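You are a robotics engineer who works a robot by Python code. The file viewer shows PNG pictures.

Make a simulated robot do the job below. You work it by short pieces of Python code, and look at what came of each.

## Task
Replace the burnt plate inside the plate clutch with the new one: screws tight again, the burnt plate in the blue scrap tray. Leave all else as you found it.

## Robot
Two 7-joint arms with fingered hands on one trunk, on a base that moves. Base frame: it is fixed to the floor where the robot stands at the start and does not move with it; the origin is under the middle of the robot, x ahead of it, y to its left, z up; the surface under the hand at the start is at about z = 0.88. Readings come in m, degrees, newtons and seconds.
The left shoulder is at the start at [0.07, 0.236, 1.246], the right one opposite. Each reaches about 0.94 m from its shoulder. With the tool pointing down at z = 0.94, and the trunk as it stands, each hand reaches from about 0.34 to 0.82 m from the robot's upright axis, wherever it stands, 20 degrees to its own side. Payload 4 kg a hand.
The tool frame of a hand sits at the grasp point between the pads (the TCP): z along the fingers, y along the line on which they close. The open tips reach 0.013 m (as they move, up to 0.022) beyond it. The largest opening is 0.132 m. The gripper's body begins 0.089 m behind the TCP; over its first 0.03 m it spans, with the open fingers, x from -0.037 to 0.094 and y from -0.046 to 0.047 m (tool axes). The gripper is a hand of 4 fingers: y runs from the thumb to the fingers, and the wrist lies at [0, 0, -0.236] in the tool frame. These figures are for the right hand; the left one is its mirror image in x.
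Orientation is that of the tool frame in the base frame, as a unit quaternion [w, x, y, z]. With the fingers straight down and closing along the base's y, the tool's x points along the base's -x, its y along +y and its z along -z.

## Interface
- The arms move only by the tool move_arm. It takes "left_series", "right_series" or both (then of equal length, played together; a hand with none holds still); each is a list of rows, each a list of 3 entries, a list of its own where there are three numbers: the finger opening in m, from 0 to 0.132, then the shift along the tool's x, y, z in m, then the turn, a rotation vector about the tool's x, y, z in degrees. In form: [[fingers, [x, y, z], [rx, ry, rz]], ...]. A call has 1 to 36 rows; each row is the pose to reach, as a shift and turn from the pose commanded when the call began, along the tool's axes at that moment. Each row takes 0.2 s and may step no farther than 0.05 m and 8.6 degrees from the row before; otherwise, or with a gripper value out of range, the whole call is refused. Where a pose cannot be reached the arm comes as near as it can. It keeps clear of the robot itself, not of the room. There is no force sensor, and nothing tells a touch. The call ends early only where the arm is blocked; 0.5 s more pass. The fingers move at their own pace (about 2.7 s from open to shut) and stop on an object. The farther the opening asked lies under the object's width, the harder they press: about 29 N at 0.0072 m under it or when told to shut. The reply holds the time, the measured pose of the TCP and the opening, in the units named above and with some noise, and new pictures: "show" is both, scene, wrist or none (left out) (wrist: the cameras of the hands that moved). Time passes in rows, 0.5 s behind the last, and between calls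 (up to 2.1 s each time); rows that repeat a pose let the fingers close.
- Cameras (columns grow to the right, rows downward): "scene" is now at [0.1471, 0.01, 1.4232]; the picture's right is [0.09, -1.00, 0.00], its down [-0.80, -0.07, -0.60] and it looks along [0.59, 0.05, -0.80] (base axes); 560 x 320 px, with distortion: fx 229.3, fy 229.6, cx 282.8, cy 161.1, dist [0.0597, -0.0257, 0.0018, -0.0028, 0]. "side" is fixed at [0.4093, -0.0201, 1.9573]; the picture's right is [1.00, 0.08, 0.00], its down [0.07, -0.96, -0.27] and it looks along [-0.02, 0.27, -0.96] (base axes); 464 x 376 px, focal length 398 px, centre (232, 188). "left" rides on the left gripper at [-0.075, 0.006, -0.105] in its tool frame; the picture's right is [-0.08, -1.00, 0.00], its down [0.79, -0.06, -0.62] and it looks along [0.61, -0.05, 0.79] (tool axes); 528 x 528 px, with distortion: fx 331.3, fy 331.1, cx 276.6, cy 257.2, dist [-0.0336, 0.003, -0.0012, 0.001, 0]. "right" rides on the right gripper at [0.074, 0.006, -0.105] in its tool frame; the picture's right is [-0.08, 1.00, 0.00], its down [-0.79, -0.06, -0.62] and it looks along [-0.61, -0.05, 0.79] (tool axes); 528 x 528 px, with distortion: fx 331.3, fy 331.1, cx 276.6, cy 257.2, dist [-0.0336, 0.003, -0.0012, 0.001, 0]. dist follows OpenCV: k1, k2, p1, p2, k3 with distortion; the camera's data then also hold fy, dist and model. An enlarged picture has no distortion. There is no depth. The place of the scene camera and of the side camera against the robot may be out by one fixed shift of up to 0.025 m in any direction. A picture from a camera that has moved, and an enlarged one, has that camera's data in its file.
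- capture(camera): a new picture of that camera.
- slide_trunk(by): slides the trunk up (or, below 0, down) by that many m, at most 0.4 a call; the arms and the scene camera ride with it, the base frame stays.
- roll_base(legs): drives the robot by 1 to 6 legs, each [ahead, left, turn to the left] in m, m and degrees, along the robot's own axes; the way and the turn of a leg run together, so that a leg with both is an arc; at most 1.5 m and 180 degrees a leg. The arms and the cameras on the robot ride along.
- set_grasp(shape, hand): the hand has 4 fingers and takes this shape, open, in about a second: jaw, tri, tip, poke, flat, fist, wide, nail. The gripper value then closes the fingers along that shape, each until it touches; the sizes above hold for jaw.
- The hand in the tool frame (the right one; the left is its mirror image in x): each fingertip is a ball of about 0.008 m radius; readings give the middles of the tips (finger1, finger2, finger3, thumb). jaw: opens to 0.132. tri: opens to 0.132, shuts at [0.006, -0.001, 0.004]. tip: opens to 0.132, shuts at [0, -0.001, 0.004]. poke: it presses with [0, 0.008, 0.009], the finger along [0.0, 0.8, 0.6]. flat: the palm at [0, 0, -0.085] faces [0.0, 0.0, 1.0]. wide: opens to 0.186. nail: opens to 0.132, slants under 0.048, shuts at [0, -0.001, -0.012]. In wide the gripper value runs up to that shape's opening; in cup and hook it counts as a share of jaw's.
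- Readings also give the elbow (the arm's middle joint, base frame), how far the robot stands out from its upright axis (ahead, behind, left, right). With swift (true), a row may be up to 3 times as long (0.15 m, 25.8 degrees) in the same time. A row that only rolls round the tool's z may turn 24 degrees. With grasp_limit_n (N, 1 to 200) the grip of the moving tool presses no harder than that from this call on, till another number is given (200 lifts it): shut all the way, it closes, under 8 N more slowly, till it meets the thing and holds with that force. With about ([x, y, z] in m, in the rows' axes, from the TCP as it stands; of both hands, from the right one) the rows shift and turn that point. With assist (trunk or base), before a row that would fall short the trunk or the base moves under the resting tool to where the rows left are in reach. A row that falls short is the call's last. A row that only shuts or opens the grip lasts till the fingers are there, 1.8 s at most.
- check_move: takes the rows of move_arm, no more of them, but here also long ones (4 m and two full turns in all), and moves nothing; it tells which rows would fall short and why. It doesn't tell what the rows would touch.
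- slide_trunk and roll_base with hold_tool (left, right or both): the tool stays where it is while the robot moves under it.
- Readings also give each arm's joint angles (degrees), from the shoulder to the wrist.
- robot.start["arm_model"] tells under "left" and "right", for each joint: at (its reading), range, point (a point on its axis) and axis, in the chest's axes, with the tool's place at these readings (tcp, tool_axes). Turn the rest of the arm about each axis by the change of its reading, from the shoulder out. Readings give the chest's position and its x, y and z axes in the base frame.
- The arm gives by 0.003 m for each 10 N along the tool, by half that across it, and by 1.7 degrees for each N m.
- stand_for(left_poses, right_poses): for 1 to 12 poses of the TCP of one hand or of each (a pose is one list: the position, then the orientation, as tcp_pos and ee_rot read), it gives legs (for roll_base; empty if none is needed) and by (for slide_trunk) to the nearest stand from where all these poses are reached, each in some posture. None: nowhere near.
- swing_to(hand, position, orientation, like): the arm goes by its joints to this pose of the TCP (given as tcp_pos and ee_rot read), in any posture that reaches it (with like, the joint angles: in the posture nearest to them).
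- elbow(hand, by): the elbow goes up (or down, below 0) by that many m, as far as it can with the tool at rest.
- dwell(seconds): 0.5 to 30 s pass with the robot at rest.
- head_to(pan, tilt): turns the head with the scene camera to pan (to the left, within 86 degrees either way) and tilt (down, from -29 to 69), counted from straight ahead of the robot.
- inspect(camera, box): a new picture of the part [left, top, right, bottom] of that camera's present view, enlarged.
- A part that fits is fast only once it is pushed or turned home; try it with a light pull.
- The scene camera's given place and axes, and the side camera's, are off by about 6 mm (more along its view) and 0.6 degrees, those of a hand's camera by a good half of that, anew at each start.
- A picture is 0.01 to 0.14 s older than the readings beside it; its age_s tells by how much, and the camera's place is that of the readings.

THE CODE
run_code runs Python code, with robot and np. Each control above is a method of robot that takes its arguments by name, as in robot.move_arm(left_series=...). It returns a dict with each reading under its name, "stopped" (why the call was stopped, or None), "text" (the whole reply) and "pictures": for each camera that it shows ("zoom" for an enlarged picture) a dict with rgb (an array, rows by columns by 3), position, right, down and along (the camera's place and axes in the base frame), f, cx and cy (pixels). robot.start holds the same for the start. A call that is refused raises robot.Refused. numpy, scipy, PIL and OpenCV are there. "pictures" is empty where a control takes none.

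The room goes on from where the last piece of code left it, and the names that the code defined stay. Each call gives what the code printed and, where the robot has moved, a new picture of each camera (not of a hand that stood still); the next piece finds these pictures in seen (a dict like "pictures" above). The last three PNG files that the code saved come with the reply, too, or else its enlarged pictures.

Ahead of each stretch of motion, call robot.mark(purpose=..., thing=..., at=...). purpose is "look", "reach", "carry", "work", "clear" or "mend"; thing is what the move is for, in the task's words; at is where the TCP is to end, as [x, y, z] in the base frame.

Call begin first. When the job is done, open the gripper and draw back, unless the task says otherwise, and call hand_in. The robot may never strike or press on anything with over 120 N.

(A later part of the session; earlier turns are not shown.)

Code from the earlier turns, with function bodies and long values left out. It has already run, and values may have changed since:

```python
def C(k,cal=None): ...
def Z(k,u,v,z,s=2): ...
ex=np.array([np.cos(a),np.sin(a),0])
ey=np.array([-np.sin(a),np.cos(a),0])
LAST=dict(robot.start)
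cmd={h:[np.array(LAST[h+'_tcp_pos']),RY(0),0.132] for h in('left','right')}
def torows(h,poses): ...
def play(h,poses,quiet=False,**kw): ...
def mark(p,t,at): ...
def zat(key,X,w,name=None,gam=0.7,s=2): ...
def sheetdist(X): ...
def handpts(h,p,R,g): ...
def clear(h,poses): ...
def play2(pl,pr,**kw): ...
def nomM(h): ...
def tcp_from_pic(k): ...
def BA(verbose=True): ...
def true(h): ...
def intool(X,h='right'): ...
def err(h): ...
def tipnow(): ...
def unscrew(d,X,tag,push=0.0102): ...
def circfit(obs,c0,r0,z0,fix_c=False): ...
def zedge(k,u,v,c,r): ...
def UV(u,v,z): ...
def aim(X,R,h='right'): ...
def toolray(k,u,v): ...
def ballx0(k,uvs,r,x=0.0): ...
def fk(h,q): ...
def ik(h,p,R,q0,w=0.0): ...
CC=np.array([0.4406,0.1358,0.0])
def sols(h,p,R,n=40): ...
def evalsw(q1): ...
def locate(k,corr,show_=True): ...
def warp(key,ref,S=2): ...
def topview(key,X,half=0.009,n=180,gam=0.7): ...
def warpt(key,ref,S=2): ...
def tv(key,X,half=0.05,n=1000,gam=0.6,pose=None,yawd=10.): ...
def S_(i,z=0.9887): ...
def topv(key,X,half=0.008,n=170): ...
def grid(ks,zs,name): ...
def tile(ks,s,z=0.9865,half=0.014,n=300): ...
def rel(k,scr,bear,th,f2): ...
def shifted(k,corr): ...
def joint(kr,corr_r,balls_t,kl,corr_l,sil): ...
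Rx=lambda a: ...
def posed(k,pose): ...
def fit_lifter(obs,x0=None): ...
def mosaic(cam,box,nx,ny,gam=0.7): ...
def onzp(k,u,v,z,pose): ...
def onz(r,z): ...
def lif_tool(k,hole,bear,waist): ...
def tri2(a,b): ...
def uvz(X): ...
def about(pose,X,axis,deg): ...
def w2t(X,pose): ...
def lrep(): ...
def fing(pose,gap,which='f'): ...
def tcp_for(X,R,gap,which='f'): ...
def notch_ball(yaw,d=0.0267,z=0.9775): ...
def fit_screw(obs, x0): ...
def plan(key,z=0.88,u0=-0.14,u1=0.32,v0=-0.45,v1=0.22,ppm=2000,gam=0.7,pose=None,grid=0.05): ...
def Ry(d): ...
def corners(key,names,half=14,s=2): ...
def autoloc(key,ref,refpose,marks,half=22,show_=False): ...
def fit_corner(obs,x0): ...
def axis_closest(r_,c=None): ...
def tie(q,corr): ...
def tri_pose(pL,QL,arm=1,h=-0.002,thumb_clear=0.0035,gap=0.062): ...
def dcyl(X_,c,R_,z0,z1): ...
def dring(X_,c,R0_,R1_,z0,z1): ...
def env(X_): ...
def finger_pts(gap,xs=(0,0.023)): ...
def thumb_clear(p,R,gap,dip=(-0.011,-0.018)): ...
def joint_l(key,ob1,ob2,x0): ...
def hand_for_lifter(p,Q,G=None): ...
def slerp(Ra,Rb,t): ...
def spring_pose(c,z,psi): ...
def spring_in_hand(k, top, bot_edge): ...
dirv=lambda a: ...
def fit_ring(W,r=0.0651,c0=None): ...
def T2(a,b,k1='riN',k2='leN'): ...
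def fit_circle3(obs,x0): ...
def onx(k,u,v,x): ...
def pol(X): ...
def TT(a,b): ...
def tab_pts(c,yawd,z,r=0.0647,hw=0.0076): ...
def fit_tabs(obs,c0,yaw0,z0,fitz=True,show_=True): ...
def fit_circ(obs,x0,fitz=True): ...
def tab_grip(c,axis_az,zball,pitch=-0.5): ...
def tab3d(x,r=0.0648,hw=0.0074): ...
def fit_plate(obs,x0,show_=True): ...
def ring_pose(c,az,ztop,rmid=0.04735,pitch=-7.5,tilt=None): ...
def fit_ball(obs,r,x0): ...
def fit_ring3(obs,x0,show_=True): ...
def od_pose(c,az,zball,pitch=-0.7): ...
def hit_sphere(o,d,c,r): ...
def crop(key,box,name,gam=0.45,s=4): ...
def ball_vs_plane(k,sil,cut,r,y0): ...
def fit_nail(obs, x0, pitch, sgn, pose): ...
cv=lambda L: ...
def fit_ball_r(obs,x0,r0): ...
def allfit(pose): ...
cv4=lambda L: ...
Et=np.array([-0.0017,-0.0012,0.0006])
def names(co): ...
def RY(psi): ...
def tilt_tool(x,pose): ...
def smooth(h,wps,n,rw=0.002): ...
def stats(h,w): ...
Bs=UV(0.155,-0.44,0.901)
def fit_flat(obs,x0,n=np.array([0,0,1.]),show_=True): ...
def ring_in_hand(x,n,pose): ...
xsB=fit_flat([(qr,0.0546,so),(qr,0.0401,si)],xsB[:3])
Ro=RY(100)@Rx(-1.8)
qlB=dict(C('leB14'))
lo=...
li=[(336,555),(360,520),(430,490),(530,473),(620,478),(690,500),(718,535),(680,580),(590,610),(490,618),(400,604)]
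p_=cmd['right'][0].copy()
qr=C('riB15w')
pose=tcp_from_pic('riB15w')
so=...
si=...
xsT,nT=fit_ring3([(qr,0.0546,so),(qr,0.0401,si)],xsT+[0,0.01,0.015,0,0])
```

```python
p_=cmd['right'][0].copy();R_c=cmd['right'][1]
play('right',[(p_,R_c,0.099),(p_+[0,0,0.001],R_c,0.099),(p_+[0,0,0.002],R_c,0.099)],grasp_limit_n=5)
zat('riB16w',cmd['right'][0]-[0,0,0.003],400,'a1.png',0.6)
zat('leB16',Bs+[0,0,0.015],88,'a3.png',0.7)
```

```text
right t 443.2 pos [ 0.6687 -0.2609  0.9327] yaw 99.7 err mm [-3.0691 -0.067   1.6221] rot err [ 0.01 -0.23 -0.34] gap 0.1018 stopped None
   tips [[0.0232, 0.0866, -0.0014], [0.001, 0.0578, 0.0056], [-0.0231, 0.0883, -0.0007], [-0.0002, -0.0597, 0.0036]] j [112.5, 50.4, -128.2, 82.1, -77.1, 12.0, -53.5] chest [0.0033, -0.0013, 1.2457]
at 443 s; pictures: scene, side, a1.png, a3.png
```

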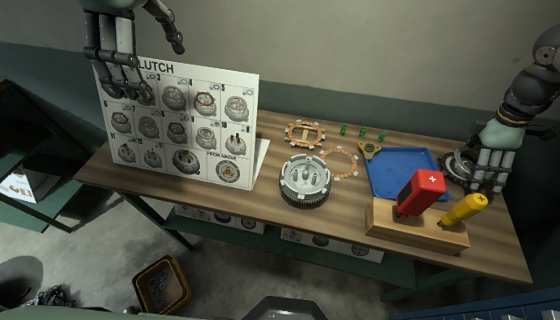

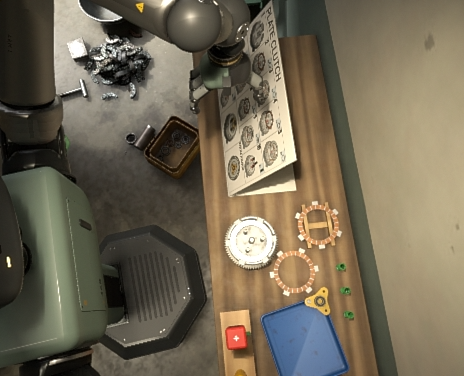

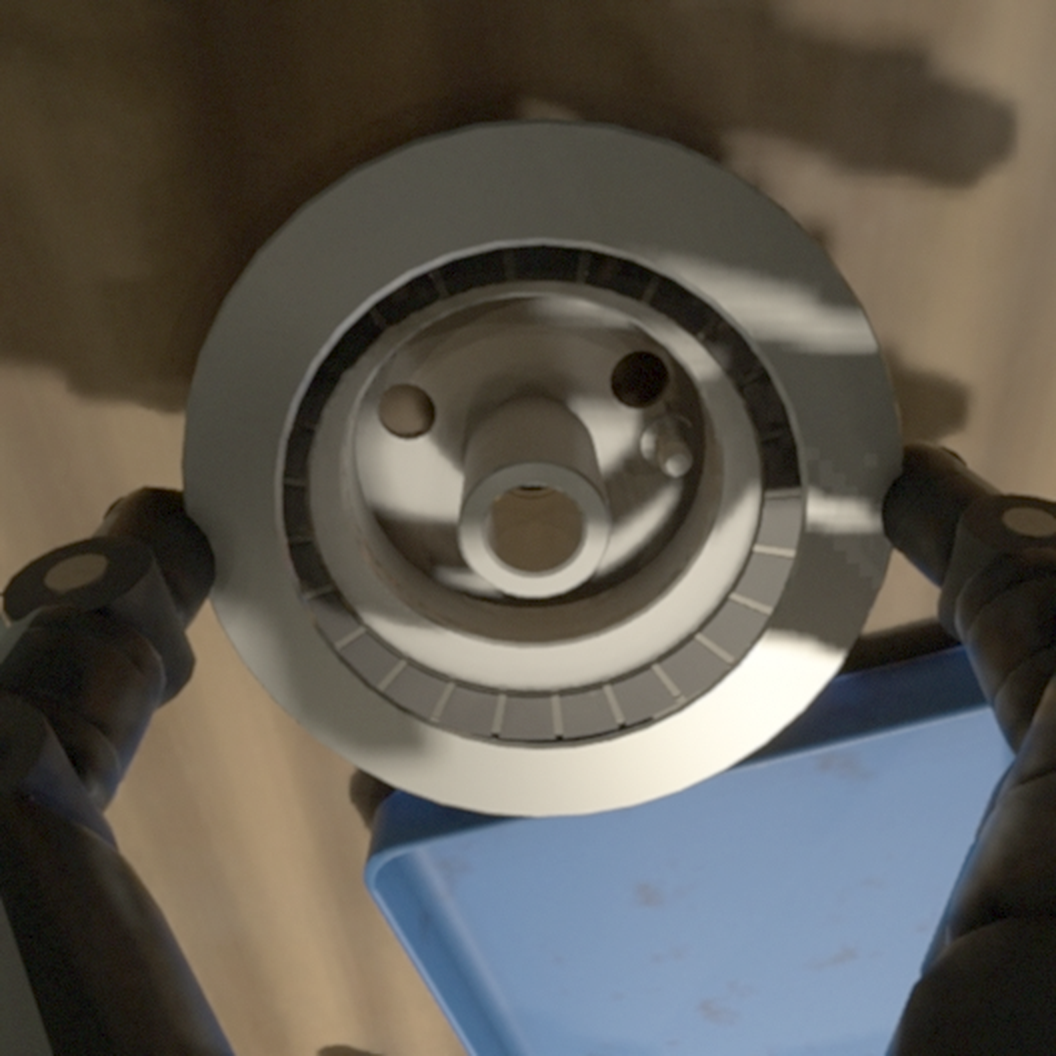

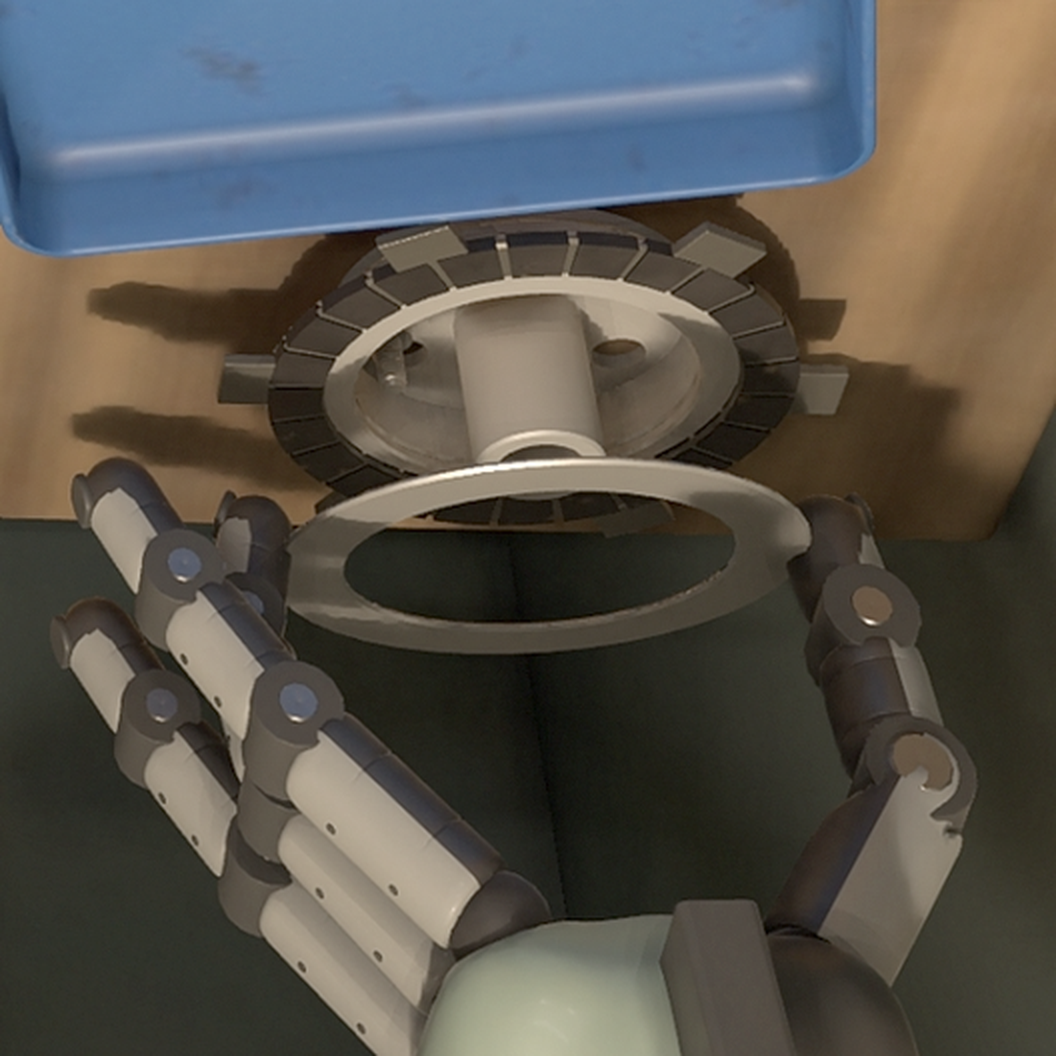

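```python
Hc=UV(0.187,0.032,0.895)
Rh=RY(100)@Rx(-1.5)@Ry(8)
ph=np.r_[Hc[:2]-Et[:2],0.927]
mark('carry','steel plate',np.r_[ph[:2],0.901])
c=cmd['right']
w=smooth('right',[(c[0]+0.02*ey+[0,0,0.018],Rh,0.099),(UV(0.163,-0.3,0.962),Rh,0.099),(UV(0.178,-0.1,0.962),Rh,0.099),(np.r_[ph[:2]-0.02*ey[:2],0.945],Rh,0.099),(ph,Rh,0.099)],24)
stats('right',w);t_=robot.check_move(right_series=torows('right',w))['text'];print(t_)
if t_.startswith('every row'):
    play('right',w)
    zat('riH1w',cmd['right'][0]-[0,0,0.008],440,'a1.png',0.6)
    zat('scH1',Hc+[0,0,0.015],100,'a2.png',0.7)
```

```text
rows 24 max step 0.037 max turn 0.39 max horiz acc 0.15
every row is in reach
right fingertips at the last pose, as now bent (base frame): [[0.538, 0.164, 0.935], [0.562, 0.19, 0.924], [0.529, 0.208, 0.928], [0.679, 0.211, 0.923]]
right t 449.0 pos [0.6197 0.2011 0.9278] yaw 99.9 err mm [-1.2023  0.1139  0.8   ] rot err [ 0.09 -0.23 -0.08] gap 0.1018 stopped None
   tips [[0.0228, 0.0827, 0.0011], [0.001, 0.0578, 0.0056], [-0.0232, 0.0829, 0.001], [-0.0002, -0.0597, 0.0036]] j [97.9, -22.9, -144.9, 28.0, -74.1, 51.0, -30.2] chest [0.0041, 0.0028, 1.2471]
at 449 s; pictures: scene, right, side, a1.png, a2.png
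```

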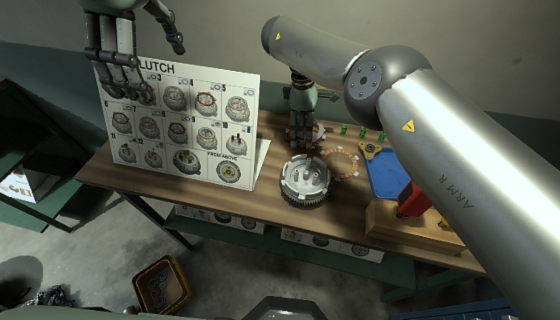

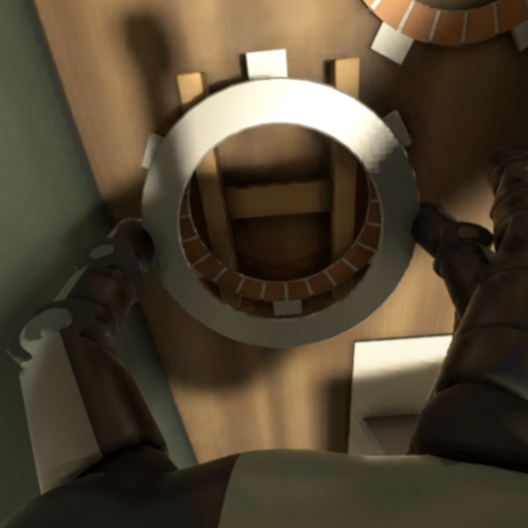

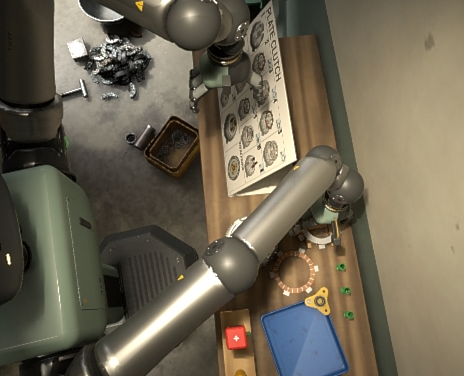

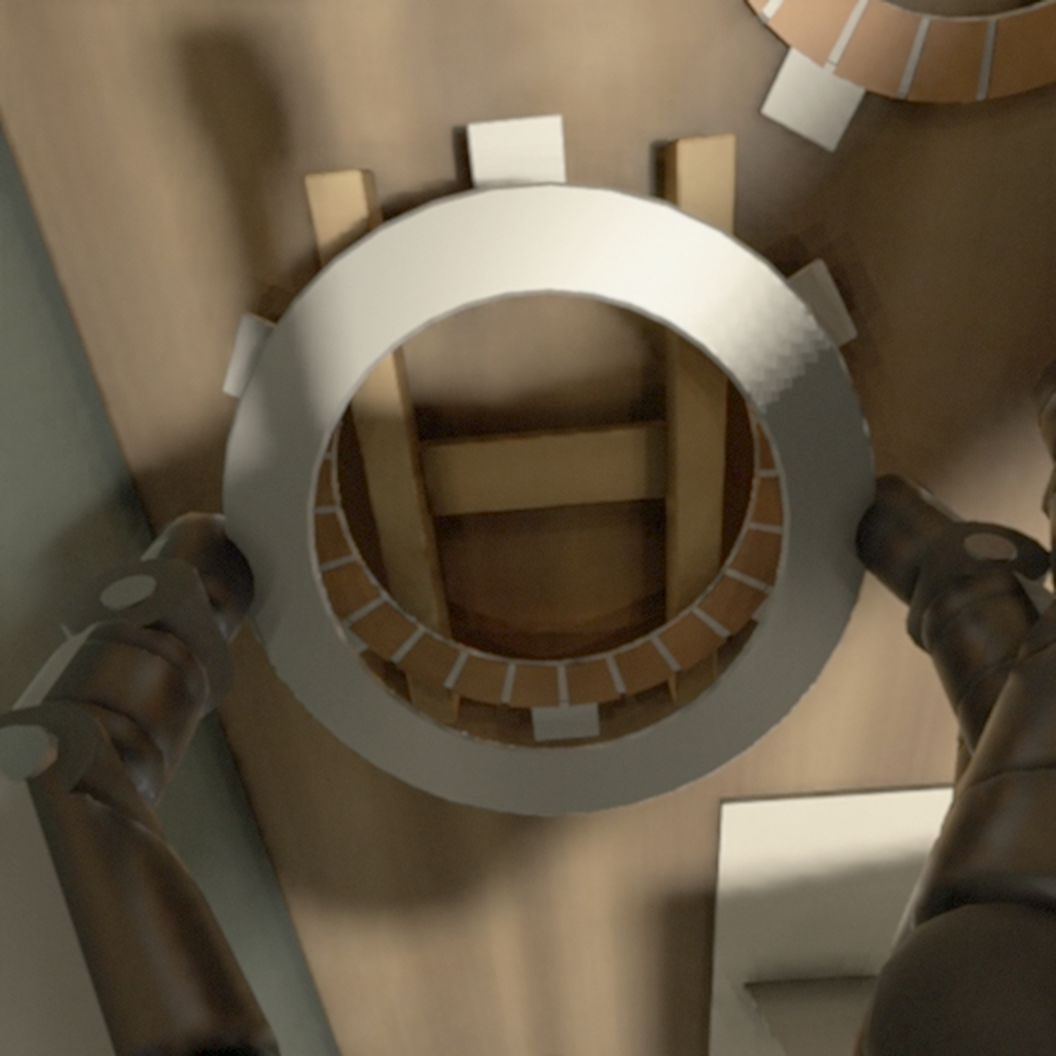

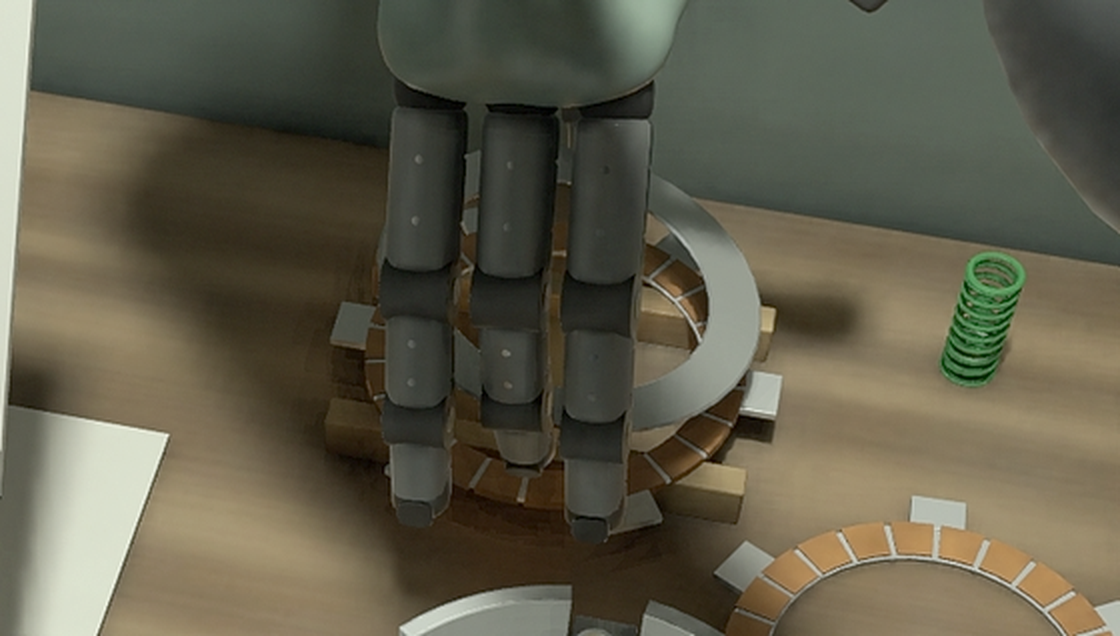

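```python
qr=C('riH1w');pose=tcp_from_pic('riH1w');print(uvz(pose[0]),'pic-cmd',(pose[0]-cmd['right'][0])*1000)
xn=fit_plate([(qr,[(468,125),(561,116),(821,260),(857,336),(245,314),(223,391),(535,740),(599,735)])],np.r_[Hc,0,0,100])
so=[(224,500),(235,410),(275,325),(345,252),(440,203),(545,187),(650,201),(745,254),(825,340),(868,440),(850,620),(790,710),(700,780),(560,815),(430,795),(330,735),(260,640)]
si=[(309,520),(318,450),(360,378),(445,315),(545,291),(640,312),(720,368),(775,450),(789,530),(765,620),(700,695),(560,747),(450,728),(370,670),(322,590)]
xsT,nT=fit_ring3([(qr,0.0546,so),(qr,0.0401,si)],np.r_[pose[0],10,0])
ring_in_hand(xsT,nT,pose)
print('new - steel',uvz(xn[:3])-uvz(xsT[:3]))
print('friction4 tab corners',[uvz(Z('riH1w',u_,v_,0.8803)) for u_,v_ in ((762,112),(833,151))])
print('rails',[uvz(Z('riH1w',u_,v_,xn[2]-0.00265)) for u_,v_ in ((305,176),(362,170),(678,139),(734,135))])
```

```text
[186.2  33.8 928.7] pic-cmd [-2.8147  0.4676  1.6595]
plate: centre [185.9  34.7 896. ] tilt [0.1  0.31] yaw 100.5 res [ 1.5 -0.4 -1.6 -0.3  1.4  2.9 -1.1 -1.9 -1.5  1.6  1.  -1.6  2.5 -0.2 -1.7  0.6]
ring: centre [186.5  32.8 926.2] slope up along u,v (deg) [-1.5  8.9] res [-0.   0.3  0.3  0.1 -0.2 -0.4 -0.1 -0.5 -0.3  0.1  0.1 -0.2  0.2  0.   0.5  0.5 -0.3  0.1  0.5  0.1 -0.1  0.2 -0.1 -0.2  0.5  0.8  0.6 -0.4 -0.8
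 -0.5 -0.5 -0.2]
centre [ 0.6983 -0.319   2.6119] finger end [ 0.7556 54.2807  2.4231] thumb end [  0.641  -54.9186   2.8008] [ 0.2903 -0.0036 -0.9569]
new - steel [ -0.6   1.9 -30.2]
friction4 tab corners [array([142. , -28.6, 880.3]), array([128.5, -21.5, 880.3])]
rails [array([223. , -24.8, 893.3]), array([213.1, -25. , 893.3]), array([159.2, -25.4, 893.3]), array([149.8, -25.3, 893.3])]
at 449 s; pictures: none, as the robot has not moved
```

```python
c=cmd['right'];p_=c[0]-0.0006*ex+0.0019*ey+[0,0,-0.025]
play('right',smooth('right',[(p_+[0,0,0.014],Rh,0.099),(p_,RY(100)@Rx(-1.5)@Ry(6),0.099)],9))
zat('riH2w',cmd['right'][0]-[0,0,0.004],440,'a1.png',0.6)
zat('scH2',Hc+[0,0,0.005],94,'a2.png',0.7)
```

```text
right t 451.0 pos [0.6191 0.2027 0.9065] yaw 99.8 err mm [-0.8815 -0.053   4.5   ] rot err [-0.04 -0.17 -0.15] gap 0.1014 stopped None
   tips [[0.0228, 0.0827, 0.0011], [0.0004, 0.058, 0.0054], [-0.0232, 0.0829, 0.001], [-0.0002, -0.0597, 0.0036]] j [98.5, -19.4, -141.8, 34.6, -68.0, 47.1, -24.2] chest [0.0036, 0.0038, 1.2451]
at 451 s; pictures: scene, right, side, a1.png, a2.png
```

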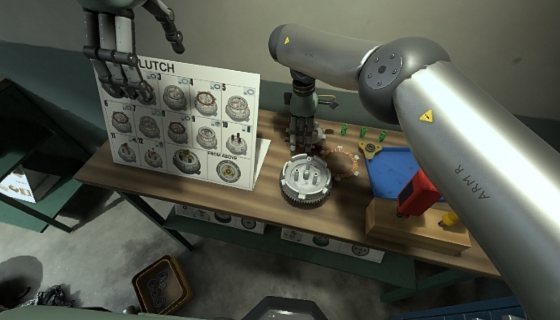

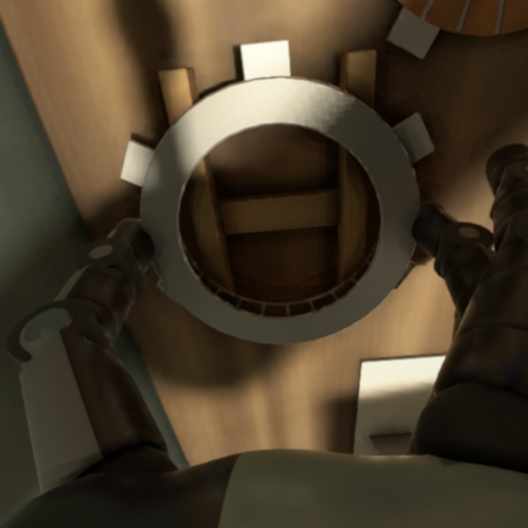

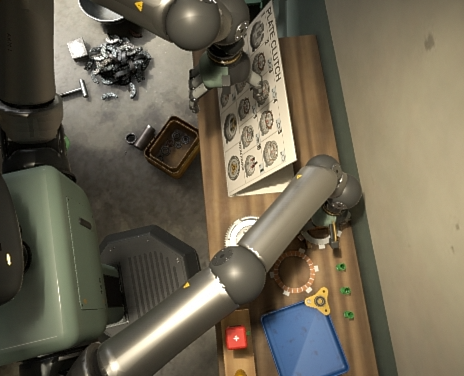

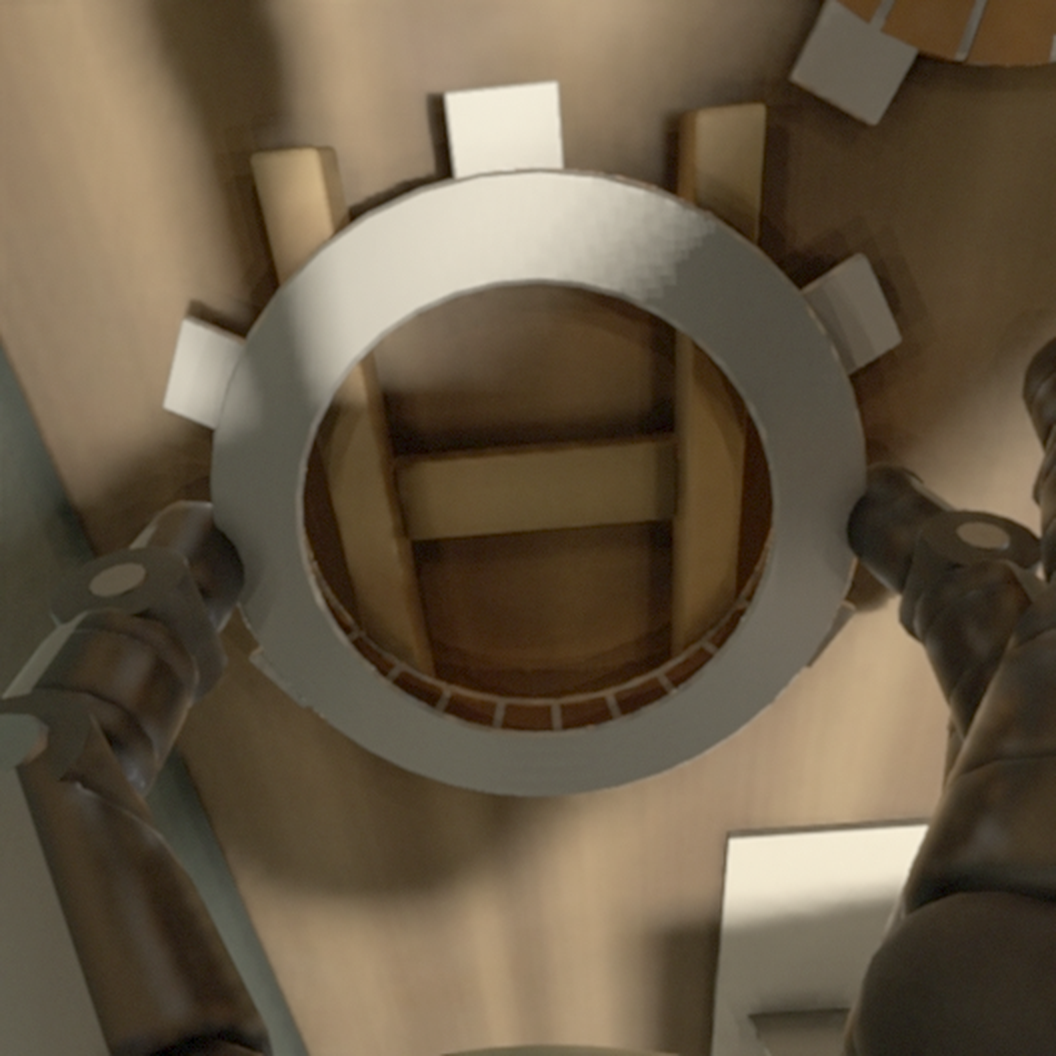

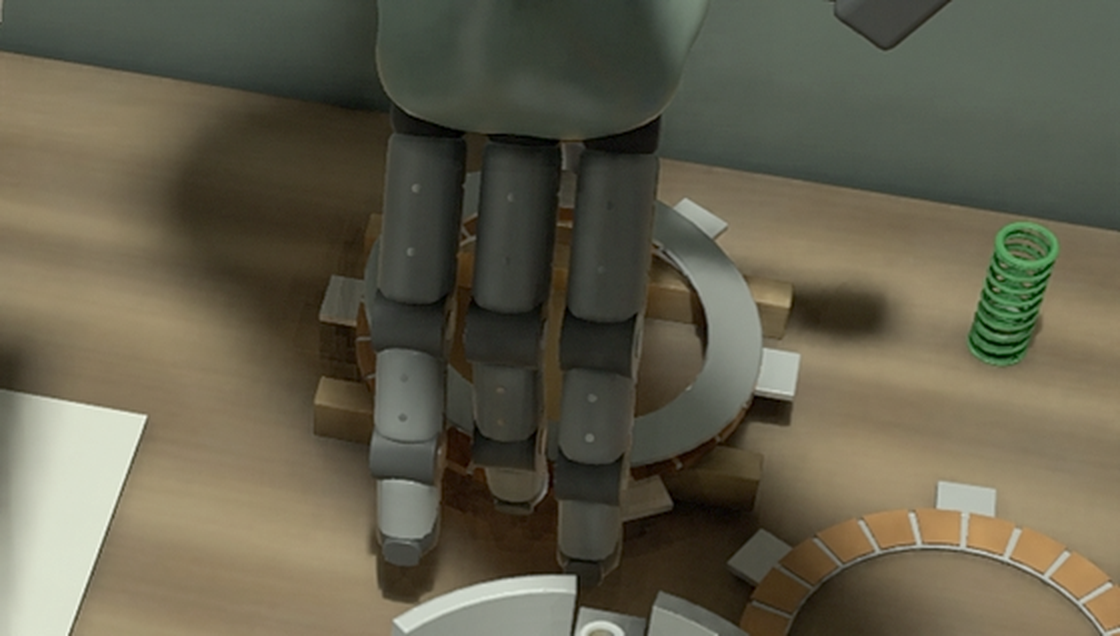

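```python
qr=C('riH2w');pose=tcp_from_pic('riH2w');print(uvz(pose[0]),'pic-cmd',(pose[0]-cmd['right'][0])*1000)
xn=fit_plate([(qr,[(444,94),(556,82),(863,254),(902,339),(187,317),(163,405),(250,657),(849,604)])],xn)
so=[(211,490),(222,395),(262,310),(335,238),(430,188),(535,172),(640,187),(735,240),(815,325),(860,430),(843,600),(780,692),(690,758),(545,796),(420,778),(320,718),(250,625)]
si=[(297,505),(306,435),(348,365),(435,302),(535,279),(630,298),(710,355),(762,435),(775,515),(753,605),(690,678),(545,731),(440,713),(360,655),(311,575)]
xsT,nT=fit_ring3([(qr,0.0546,so),(qr,0.0401,si)],np.r_[pose[0],5,0])
ring_in_hand(xsT,nT,pose)
print('new - steel',uvz(xn[:3])-uvz(xsT[:3]))
```

```text
[187.1  34.3 905.3] pic-cmd [-1.084  -0.6546  3.2833]
plate: centre [186.6  34.  893.4] tilt [-0.93 -0.9 ] yaw 100.32 res [ 3.  -1.8 -0.1 -0.7 -0.6  2.5 -5.2 -1.2 -4.8  3.3  0.3 -0.2  1.7 -1.2  2.   1.6]
ring: centre [187.5  33.3 902.8] slope up along u,v (deg) [-1.4  8.2] res [ 0.   0.3  0.3 -0.2 -0.2 -0.3 -0.1 -0.6 -0.4  0.3  0.5 -0.  -0.3  0.2  0.9  0.5 -0.4  0.2  0.6  0.2 -0.1  0.2  0.2 -0.2  0.2  0.3  0.4 -0.4 -0.6
 -0.2 -0.5 -0.3]
centre [ 0.7949 -0.4642  2.5654] finger end [ 0.8172 54.1357  2.4773] thumb end [  0.7725 -55.0641   2.6536] [ 0.246  -0.0017 -0.9693]
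new - steel [-0.9  0.7 -9.4]
at 451 s; pictures: none, as the robot has not moved
```

```python
c=cmd['right'];p0_h=c[0].copy();p_=c[0]-0.0007*ex+0.0007*ey+[0,0,-0.0052]
Rh2=RY(100)@Rx(-1.0)@Ry(2)
w=smooth('right',[(p_,Rh2,0.099)],4)
w+=[(p_,Rh2,g_) for g_ in (0.104,0.109,0.114,0.118)]
play('right',w)
zat('riH3w',cmd['right'][0]-[0,0,0.004],440,'a1.png',0.6)
zat('scH3',Hc+[0,0,0.005],94,'a2.png',0.7)
```

```text
right t 453.3 pos [0.6183 0.2024 0.8977] yaw 99.8 err mm [-0.8706 -0.9208  0.9   ] rot err [-0.01 -0.18 -0.2 ] gap 0.1182 stopped None
   tips [[0.023, 0.1008, -0.0106], [0.0006, 0.0667, 0.0054], [-0.0227, 0.1026, -0.0119], [-0.0003, -0.0688, 0.0042]] j [99.4, -12.1, -131.0, 43.6, -66.9, 36.5, -22.4] chest [0.0039, 0.005, 1.245]
at 453 s; pictures: scene, right, side, a1.png, a2.png
```

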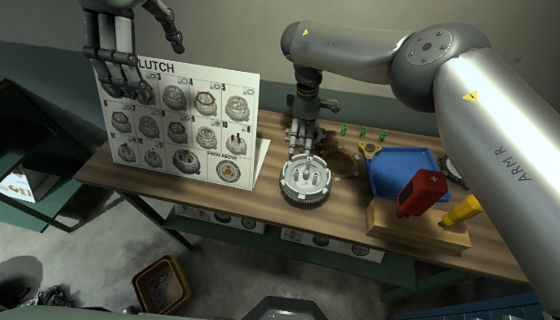

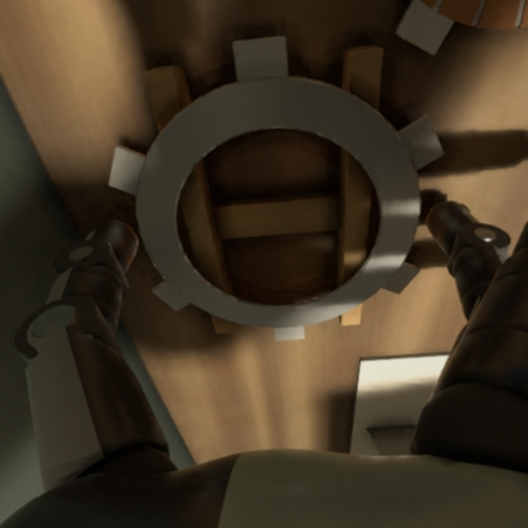

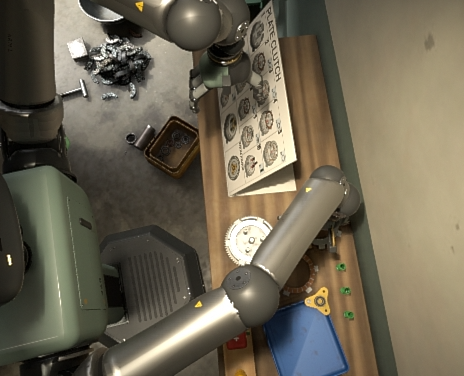

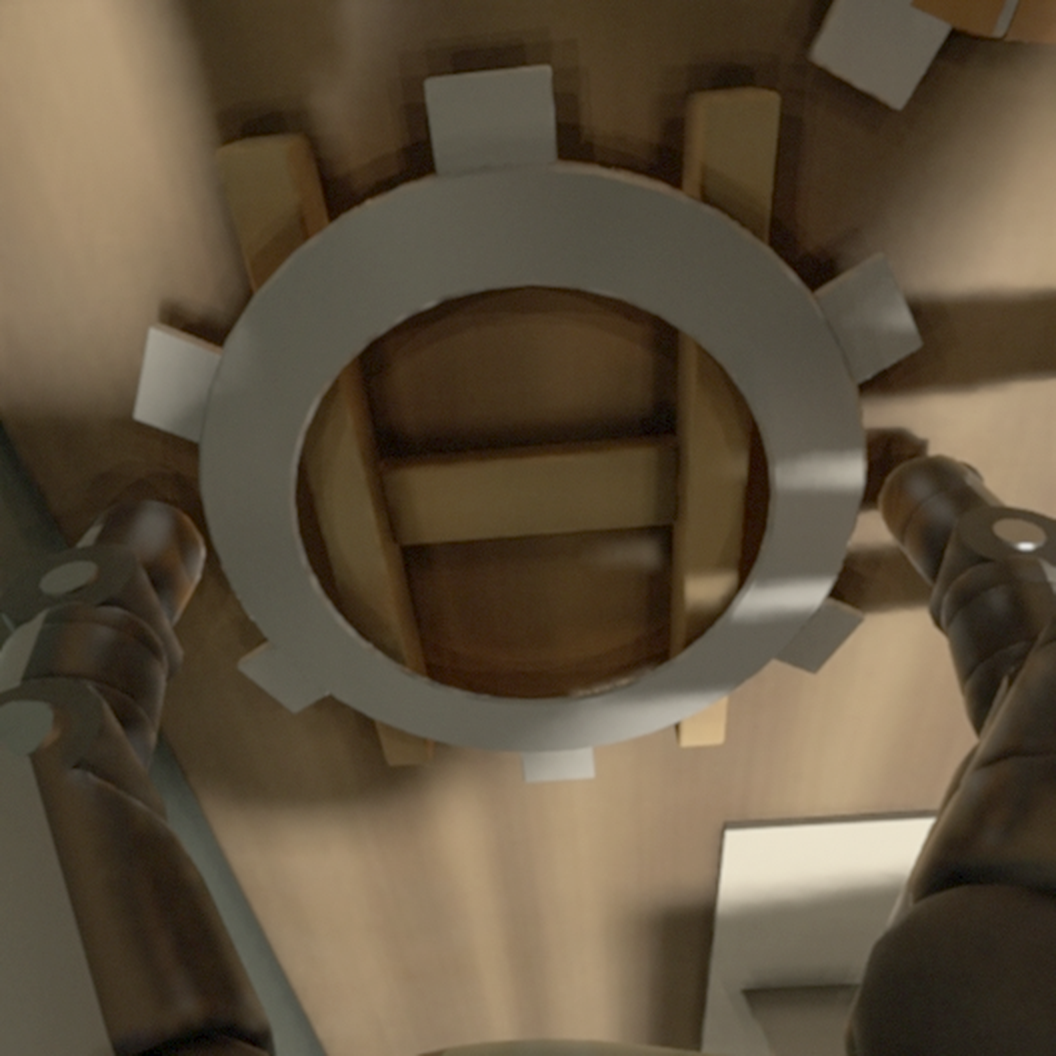

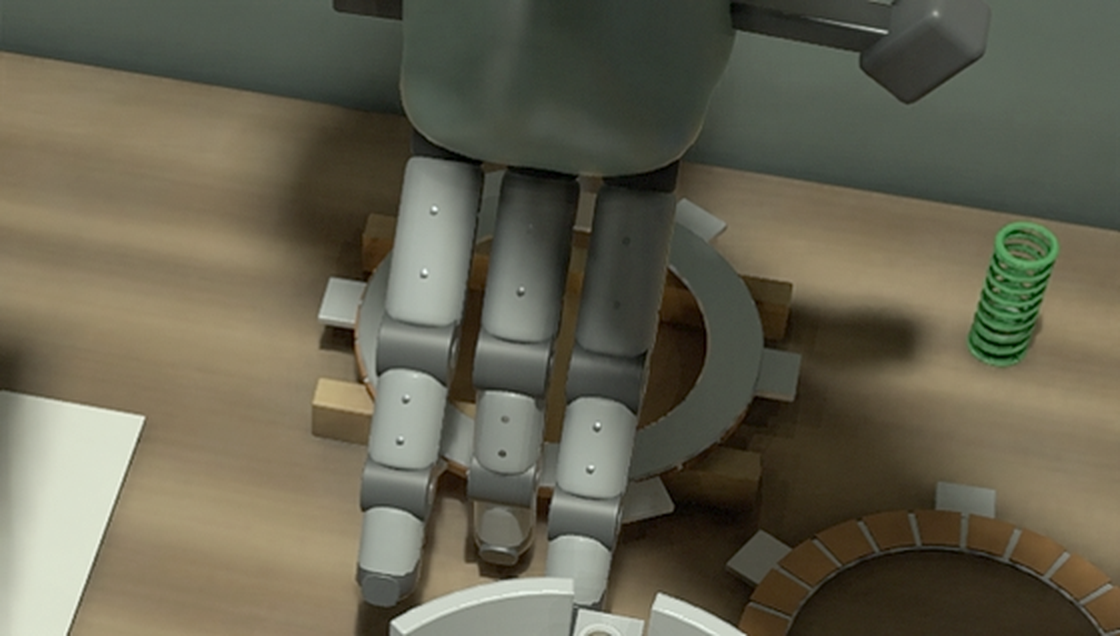

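```python
qr=C('riH3w');pose=tcp_from_pic('riH3w');print(uvz(pose[0]),'pic-cmd',(pose[0]-cmd['right'][0])*1000)
xn=fit_plate([(qr,[(425,79),(550,65),(881,253),(922,344),(151,325),(133,415),(238,666),(295,714),(525,783),(595,778),(864,617),(815,673)])],xn)
print('new in tool',w2t(xn[:3],pose)*1000,tilt_tool(xn,pose))
so=[(200,470),(212,385),(255,292),(330,222),(435,177),(540,166),(640,182),(735,228),(812,298),(858,400),(863,490),(830,595),(775,660),(680,722),(550,752),(430,740),(330,692),(250,622),(212,545)]
si=[(293,480),(305,420),(350,355),(435,303),(535,285),(630,300),(710,350),(762,425),(773,500),(745,580),(690,642),(550,699),(440,684),(360,636),(308,565)]
xsT=fit_flat([(qr,0.0546,so),(qr,0.0401,si)],xn[:3]+[0,0,0.002])
print('new - steel',uvz(xn[:3])-uvz(xsT[:3]))
xx=fit_circ([(qr,so)],np.r_[xn[:2],xn[2]+0.00215,0.0546],fitz=False);xx=fit_circ([(qr,si)],np.r_[xn[:2],xn[2]+0.00215,0.04],fitz=False)
```

```text
[186.5  33.9 899.2] pic-cmd [-0.7716 -1.7567  2.3685]
plate: centre [186.8  33.1 895.6] tilt [ 0.59 -0.16] yaw 100.76 res [ 2.6 -0.4 -2.7  0.4  2.9  1.1 -2.4 -3.2 -0.8  1.3  1.4 -0.7 -0.3  1.6 -2.  -1.5  1.1 -0.4 -1.6 -0.2  0.4  1.1  1.  -0.3]
new in tool [ 0.693  -0.3225  3.6337] [2.75 1.07]
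flat ring: centre [186.9  32.9 897.2] res [-0.1 -0.2  0.4  0.4  0.1 -0.2 -0.2 -0.4 -0.  -0.1  0.1  0.8  0.4  0.4  0.1  0.4 -0.2  0.8  0.2 -0.1  0.3  0.2 -0.2 -0.3  0.  -0.   0.1  0.  -0.9
 -1.4 -0.6 -0.6 -0.7 -0.4]
new - steel [-0.1  0.2 -1.6]
circle [186.9  32.8 897.7] R 54.51 [-0.21 -0.28  0.37  0.41  0.13 -0.13 -0.21 -0.35 -0.04 -0.16 -0.07  0.57  0.15  0.03 -0.25  0.03 -0.53  0.5   0.06  0.  ]
circle [187.   32.1 897.7] R 39.51 [-0.    0.29  0.1  -0.33 -0.39 -0.    0.08  0.43  0.47 -0.27 -0.63  0.25  0.13 -0.08 -0.03  0.  ]
at 453 s; pictures: none, as the robot has not moved
```

```python
c=cmd['right'];Rg=RY(70.7)@Rx(-0.8)
pg=c[0]+c[1]@np.array([0.0007,-0.0003,0])+Rg@np.array([0,0.0003,0])+[0,0,0.001]
mark('reach','new plate',pg)
w=smooth('right',[(c[0]+[0,0,0.010],RY(97)@Rx(-0.8),0.132),(pg+[0,0,0.012],RY(84)@Rx(-0.8),0.132),(pg+[0,0,0.009],Rg,0.132),(pg,Rg,0.132)],12,rw=0.001)
w=[(p_,R_x,min(0.132,0.118+0.008*(i+1))) for i,(p_,R_x,g_) in enumerate(w)]
stats('right',w);t_=robot.check_move(right_series=torows('right',w))['text'];print(t_)
if t_.startswith('every row'):
    play('right',w)
    zat('riH4w',cmd['right'][0]-[0,0,0.004],440,'a1.png',0.6)
    zat('scH4',Hc+[0,0,0.005],94,'a2.png',0.7)
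```

```text
rows 12 max step 0.0037 max turn 6.85 max horiz acc 0.01
every row is in reach
right fingertips at the last pose, as now bent (base frame): [[0.515, 0.214, 0.911], [0.555, 0.225, 0.895], [0.53, 0.258, 0.912], [0.683, 0.18, 0.894]]
right t 456.0 pos [0.6168 0.2036 0.8996] yaw 70.5 err mm [-2.5048  0.8168  1.7766] rot err [-0.16 -0.12 -0.24] gap 0.1318 stopped None
   tips [[0.0229, 0.1014, -0.0119], [0.0005, 0.0738, 0.0044], [-0.0235, 0.1034, -0.0121], [0.0, -0.0762, 0.0043]] j [96.9, -8.4, -120.6, 43.5, -72.2, 27.8, 2.0] chest [0.004, 0.0049, 1.245]
at 456 s; pictures: scene, right, side, a1.png, a2.png
```

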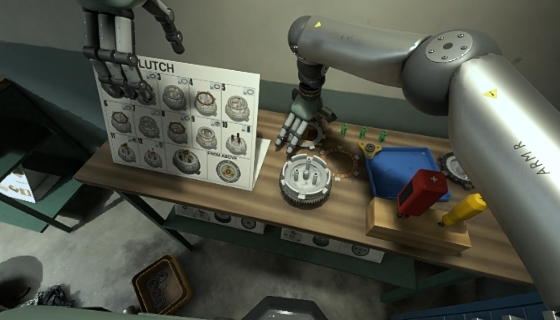

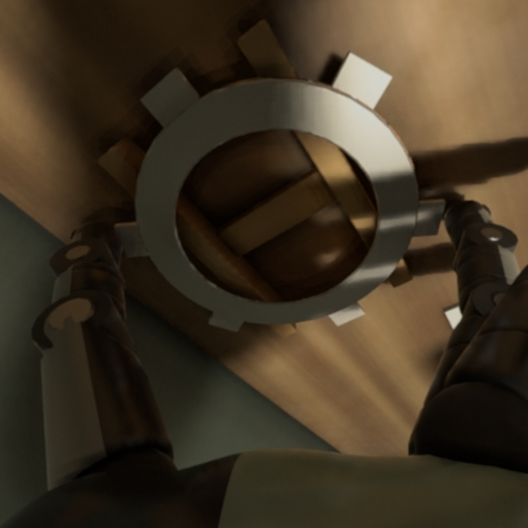

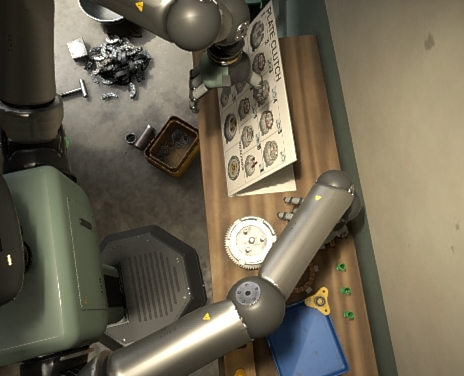

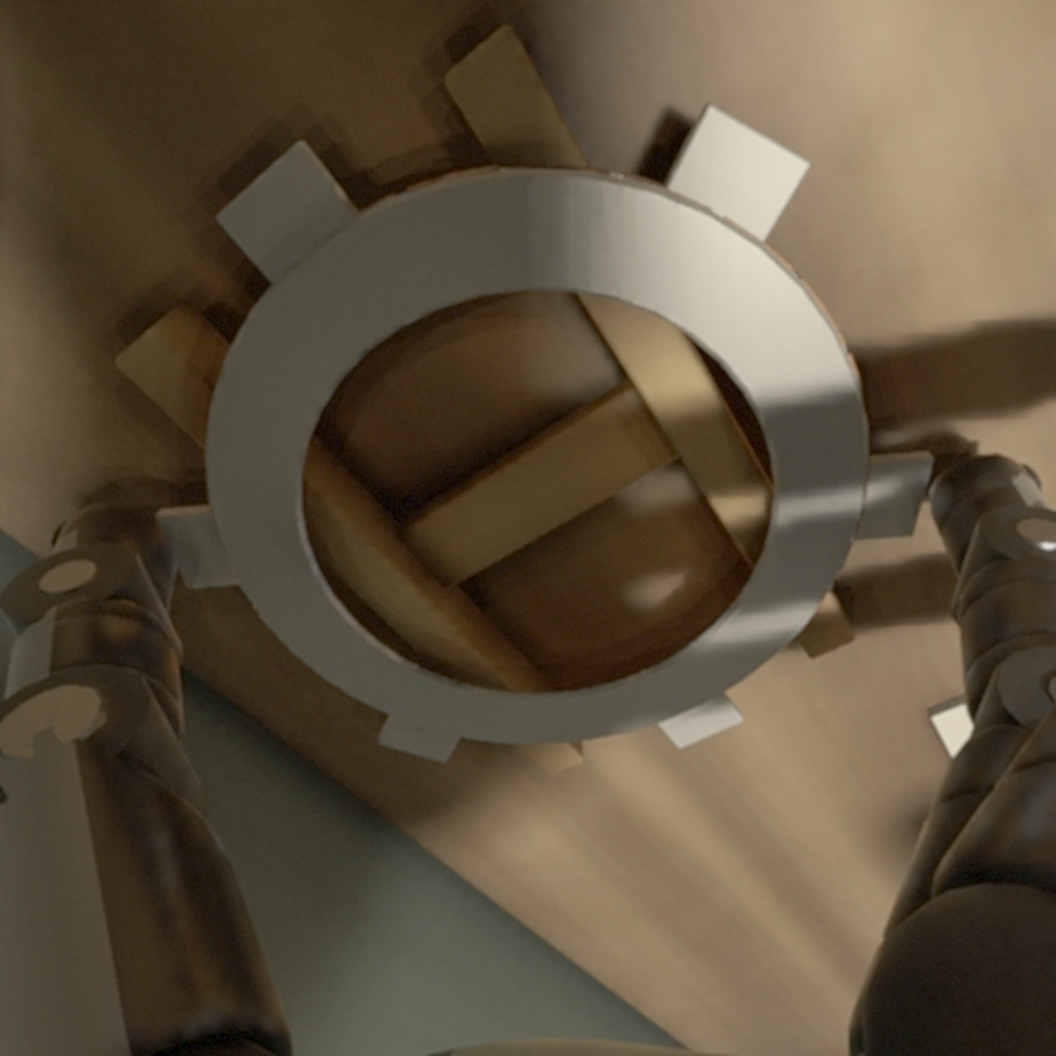

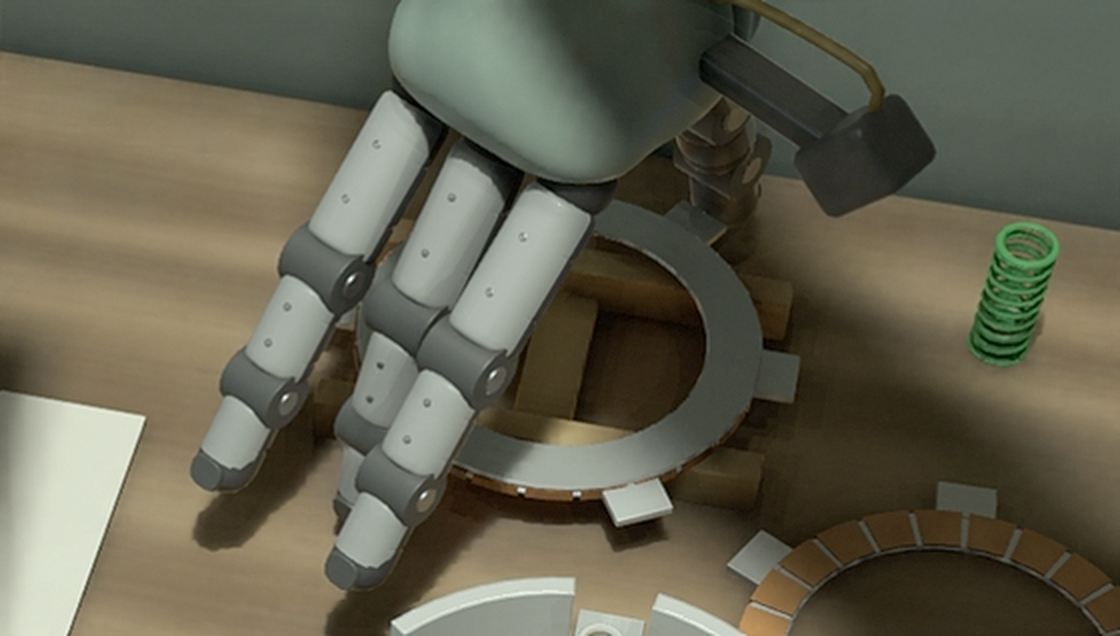

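```python
qr=C('riH4w');pose=tcp_from_pic('riH4w');print(uvz(pose[0]),'pic-cmd',(pose[0]-cmd['right'][0])*1000)
xn=fit_plate([(qr,[(302,140),(217,216),(709,105),(809,164),(932,455),(912,534),(157,513),(184,587),(379,742),(446,763),(743,720),(680,749)])],xn)
print('new in tool',w2t(xn[:3],pose)*1000,tilt_tool(xn,pose))
```

```text
[184.9  35.  899.7] pic-cmd [-2.7191 -0.3805  1.8785]
plate: centre [185.2  34.4 895. ] tilt [ 0.45 -0.4 ] yaw 100.72 res [-2.2  2.5  2.8 -1.2  2.6 -0.8 -1.3 -2.1 -0.3  2.8  0.3 -0.4 -0.7  3.3  3.1 -1.3  0.2  1.6 -2.5 -0.5 -1.   0.6  0.1 -1.2]
new in tool [ 0.3564 -0.6729  4.6751] [0.66 0.93]
at 456 s; pictures: none, as the robot has not moved
```

```python
pg=cmd['right'][0]+Rg@np.array([0.0003,-0.0002,0])+[0,0,-0.0011]
mark('carry','new plate',np.r_[CC[:2],0.9465])
play('right',[(pg,Rg,0.132),(pg,Rg,0.132),(pg,Rg,0.118),(pg,Rg,0.118),(pg,Rg,0.118),(pg,Rg,0.118)],grasp_limit_n=6)
NEW_H=[pg.copy(),Rg.copy()]
if LAST['right_finger_gap']>0.124:
    play('right',[(pg+[0,0,dz],Rg,0.118) for dz in (0.001,0.004,0.007,0.009)])
zat('riH5w',cmd['right'][0]-[0,0,0.004],440,'a1.png',0.6)
zat('scH5',Hc+[0,0,0.005],94,'a2.png',0.7)
```

```text
right t 458.2 pos [0.6176 0.2029 0.8988] yaw 70.5 err mm [-1.7943  0.4661  2.0794] rot err [-0.16 -0.12 -0.24] gap 0.1274 stopped None
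   tips [[0.0231, 0.0876, -0.0006], [-0.0005, 0.0699, 0.0064], [-0.0243, 0.089, -0.0006], [0.0005, -0.0726, 0.0043]] j [96.8, -8.3, -120.6, 43.5, -72.1, 27.7, 1.9] chest [0.004, 0.005, 1.2449]
right t 459.5 pos [0.6187 0.2016 0.9079] yaw 70.5 err mm [-0.6943 -0.8339  2.1794] rot err [-0.16 -0.12 -0.24] gap 0.1274 stopped None
   tips [[0.0235, 0.0779, 0.0033], [-0.0005, 0.0699, 0.0064], [-0.0227, 0.0808, 0.0029], [0.0005, -0.0726, 0.0043]] j [97.8, -7.8, -120.0, 44.4, -72.7, 27.8, 2.0] chest [0.0041, 0.0048, 1.2449]
at 459 s; pictures: scene, right, side, a1.png, a2.png
```

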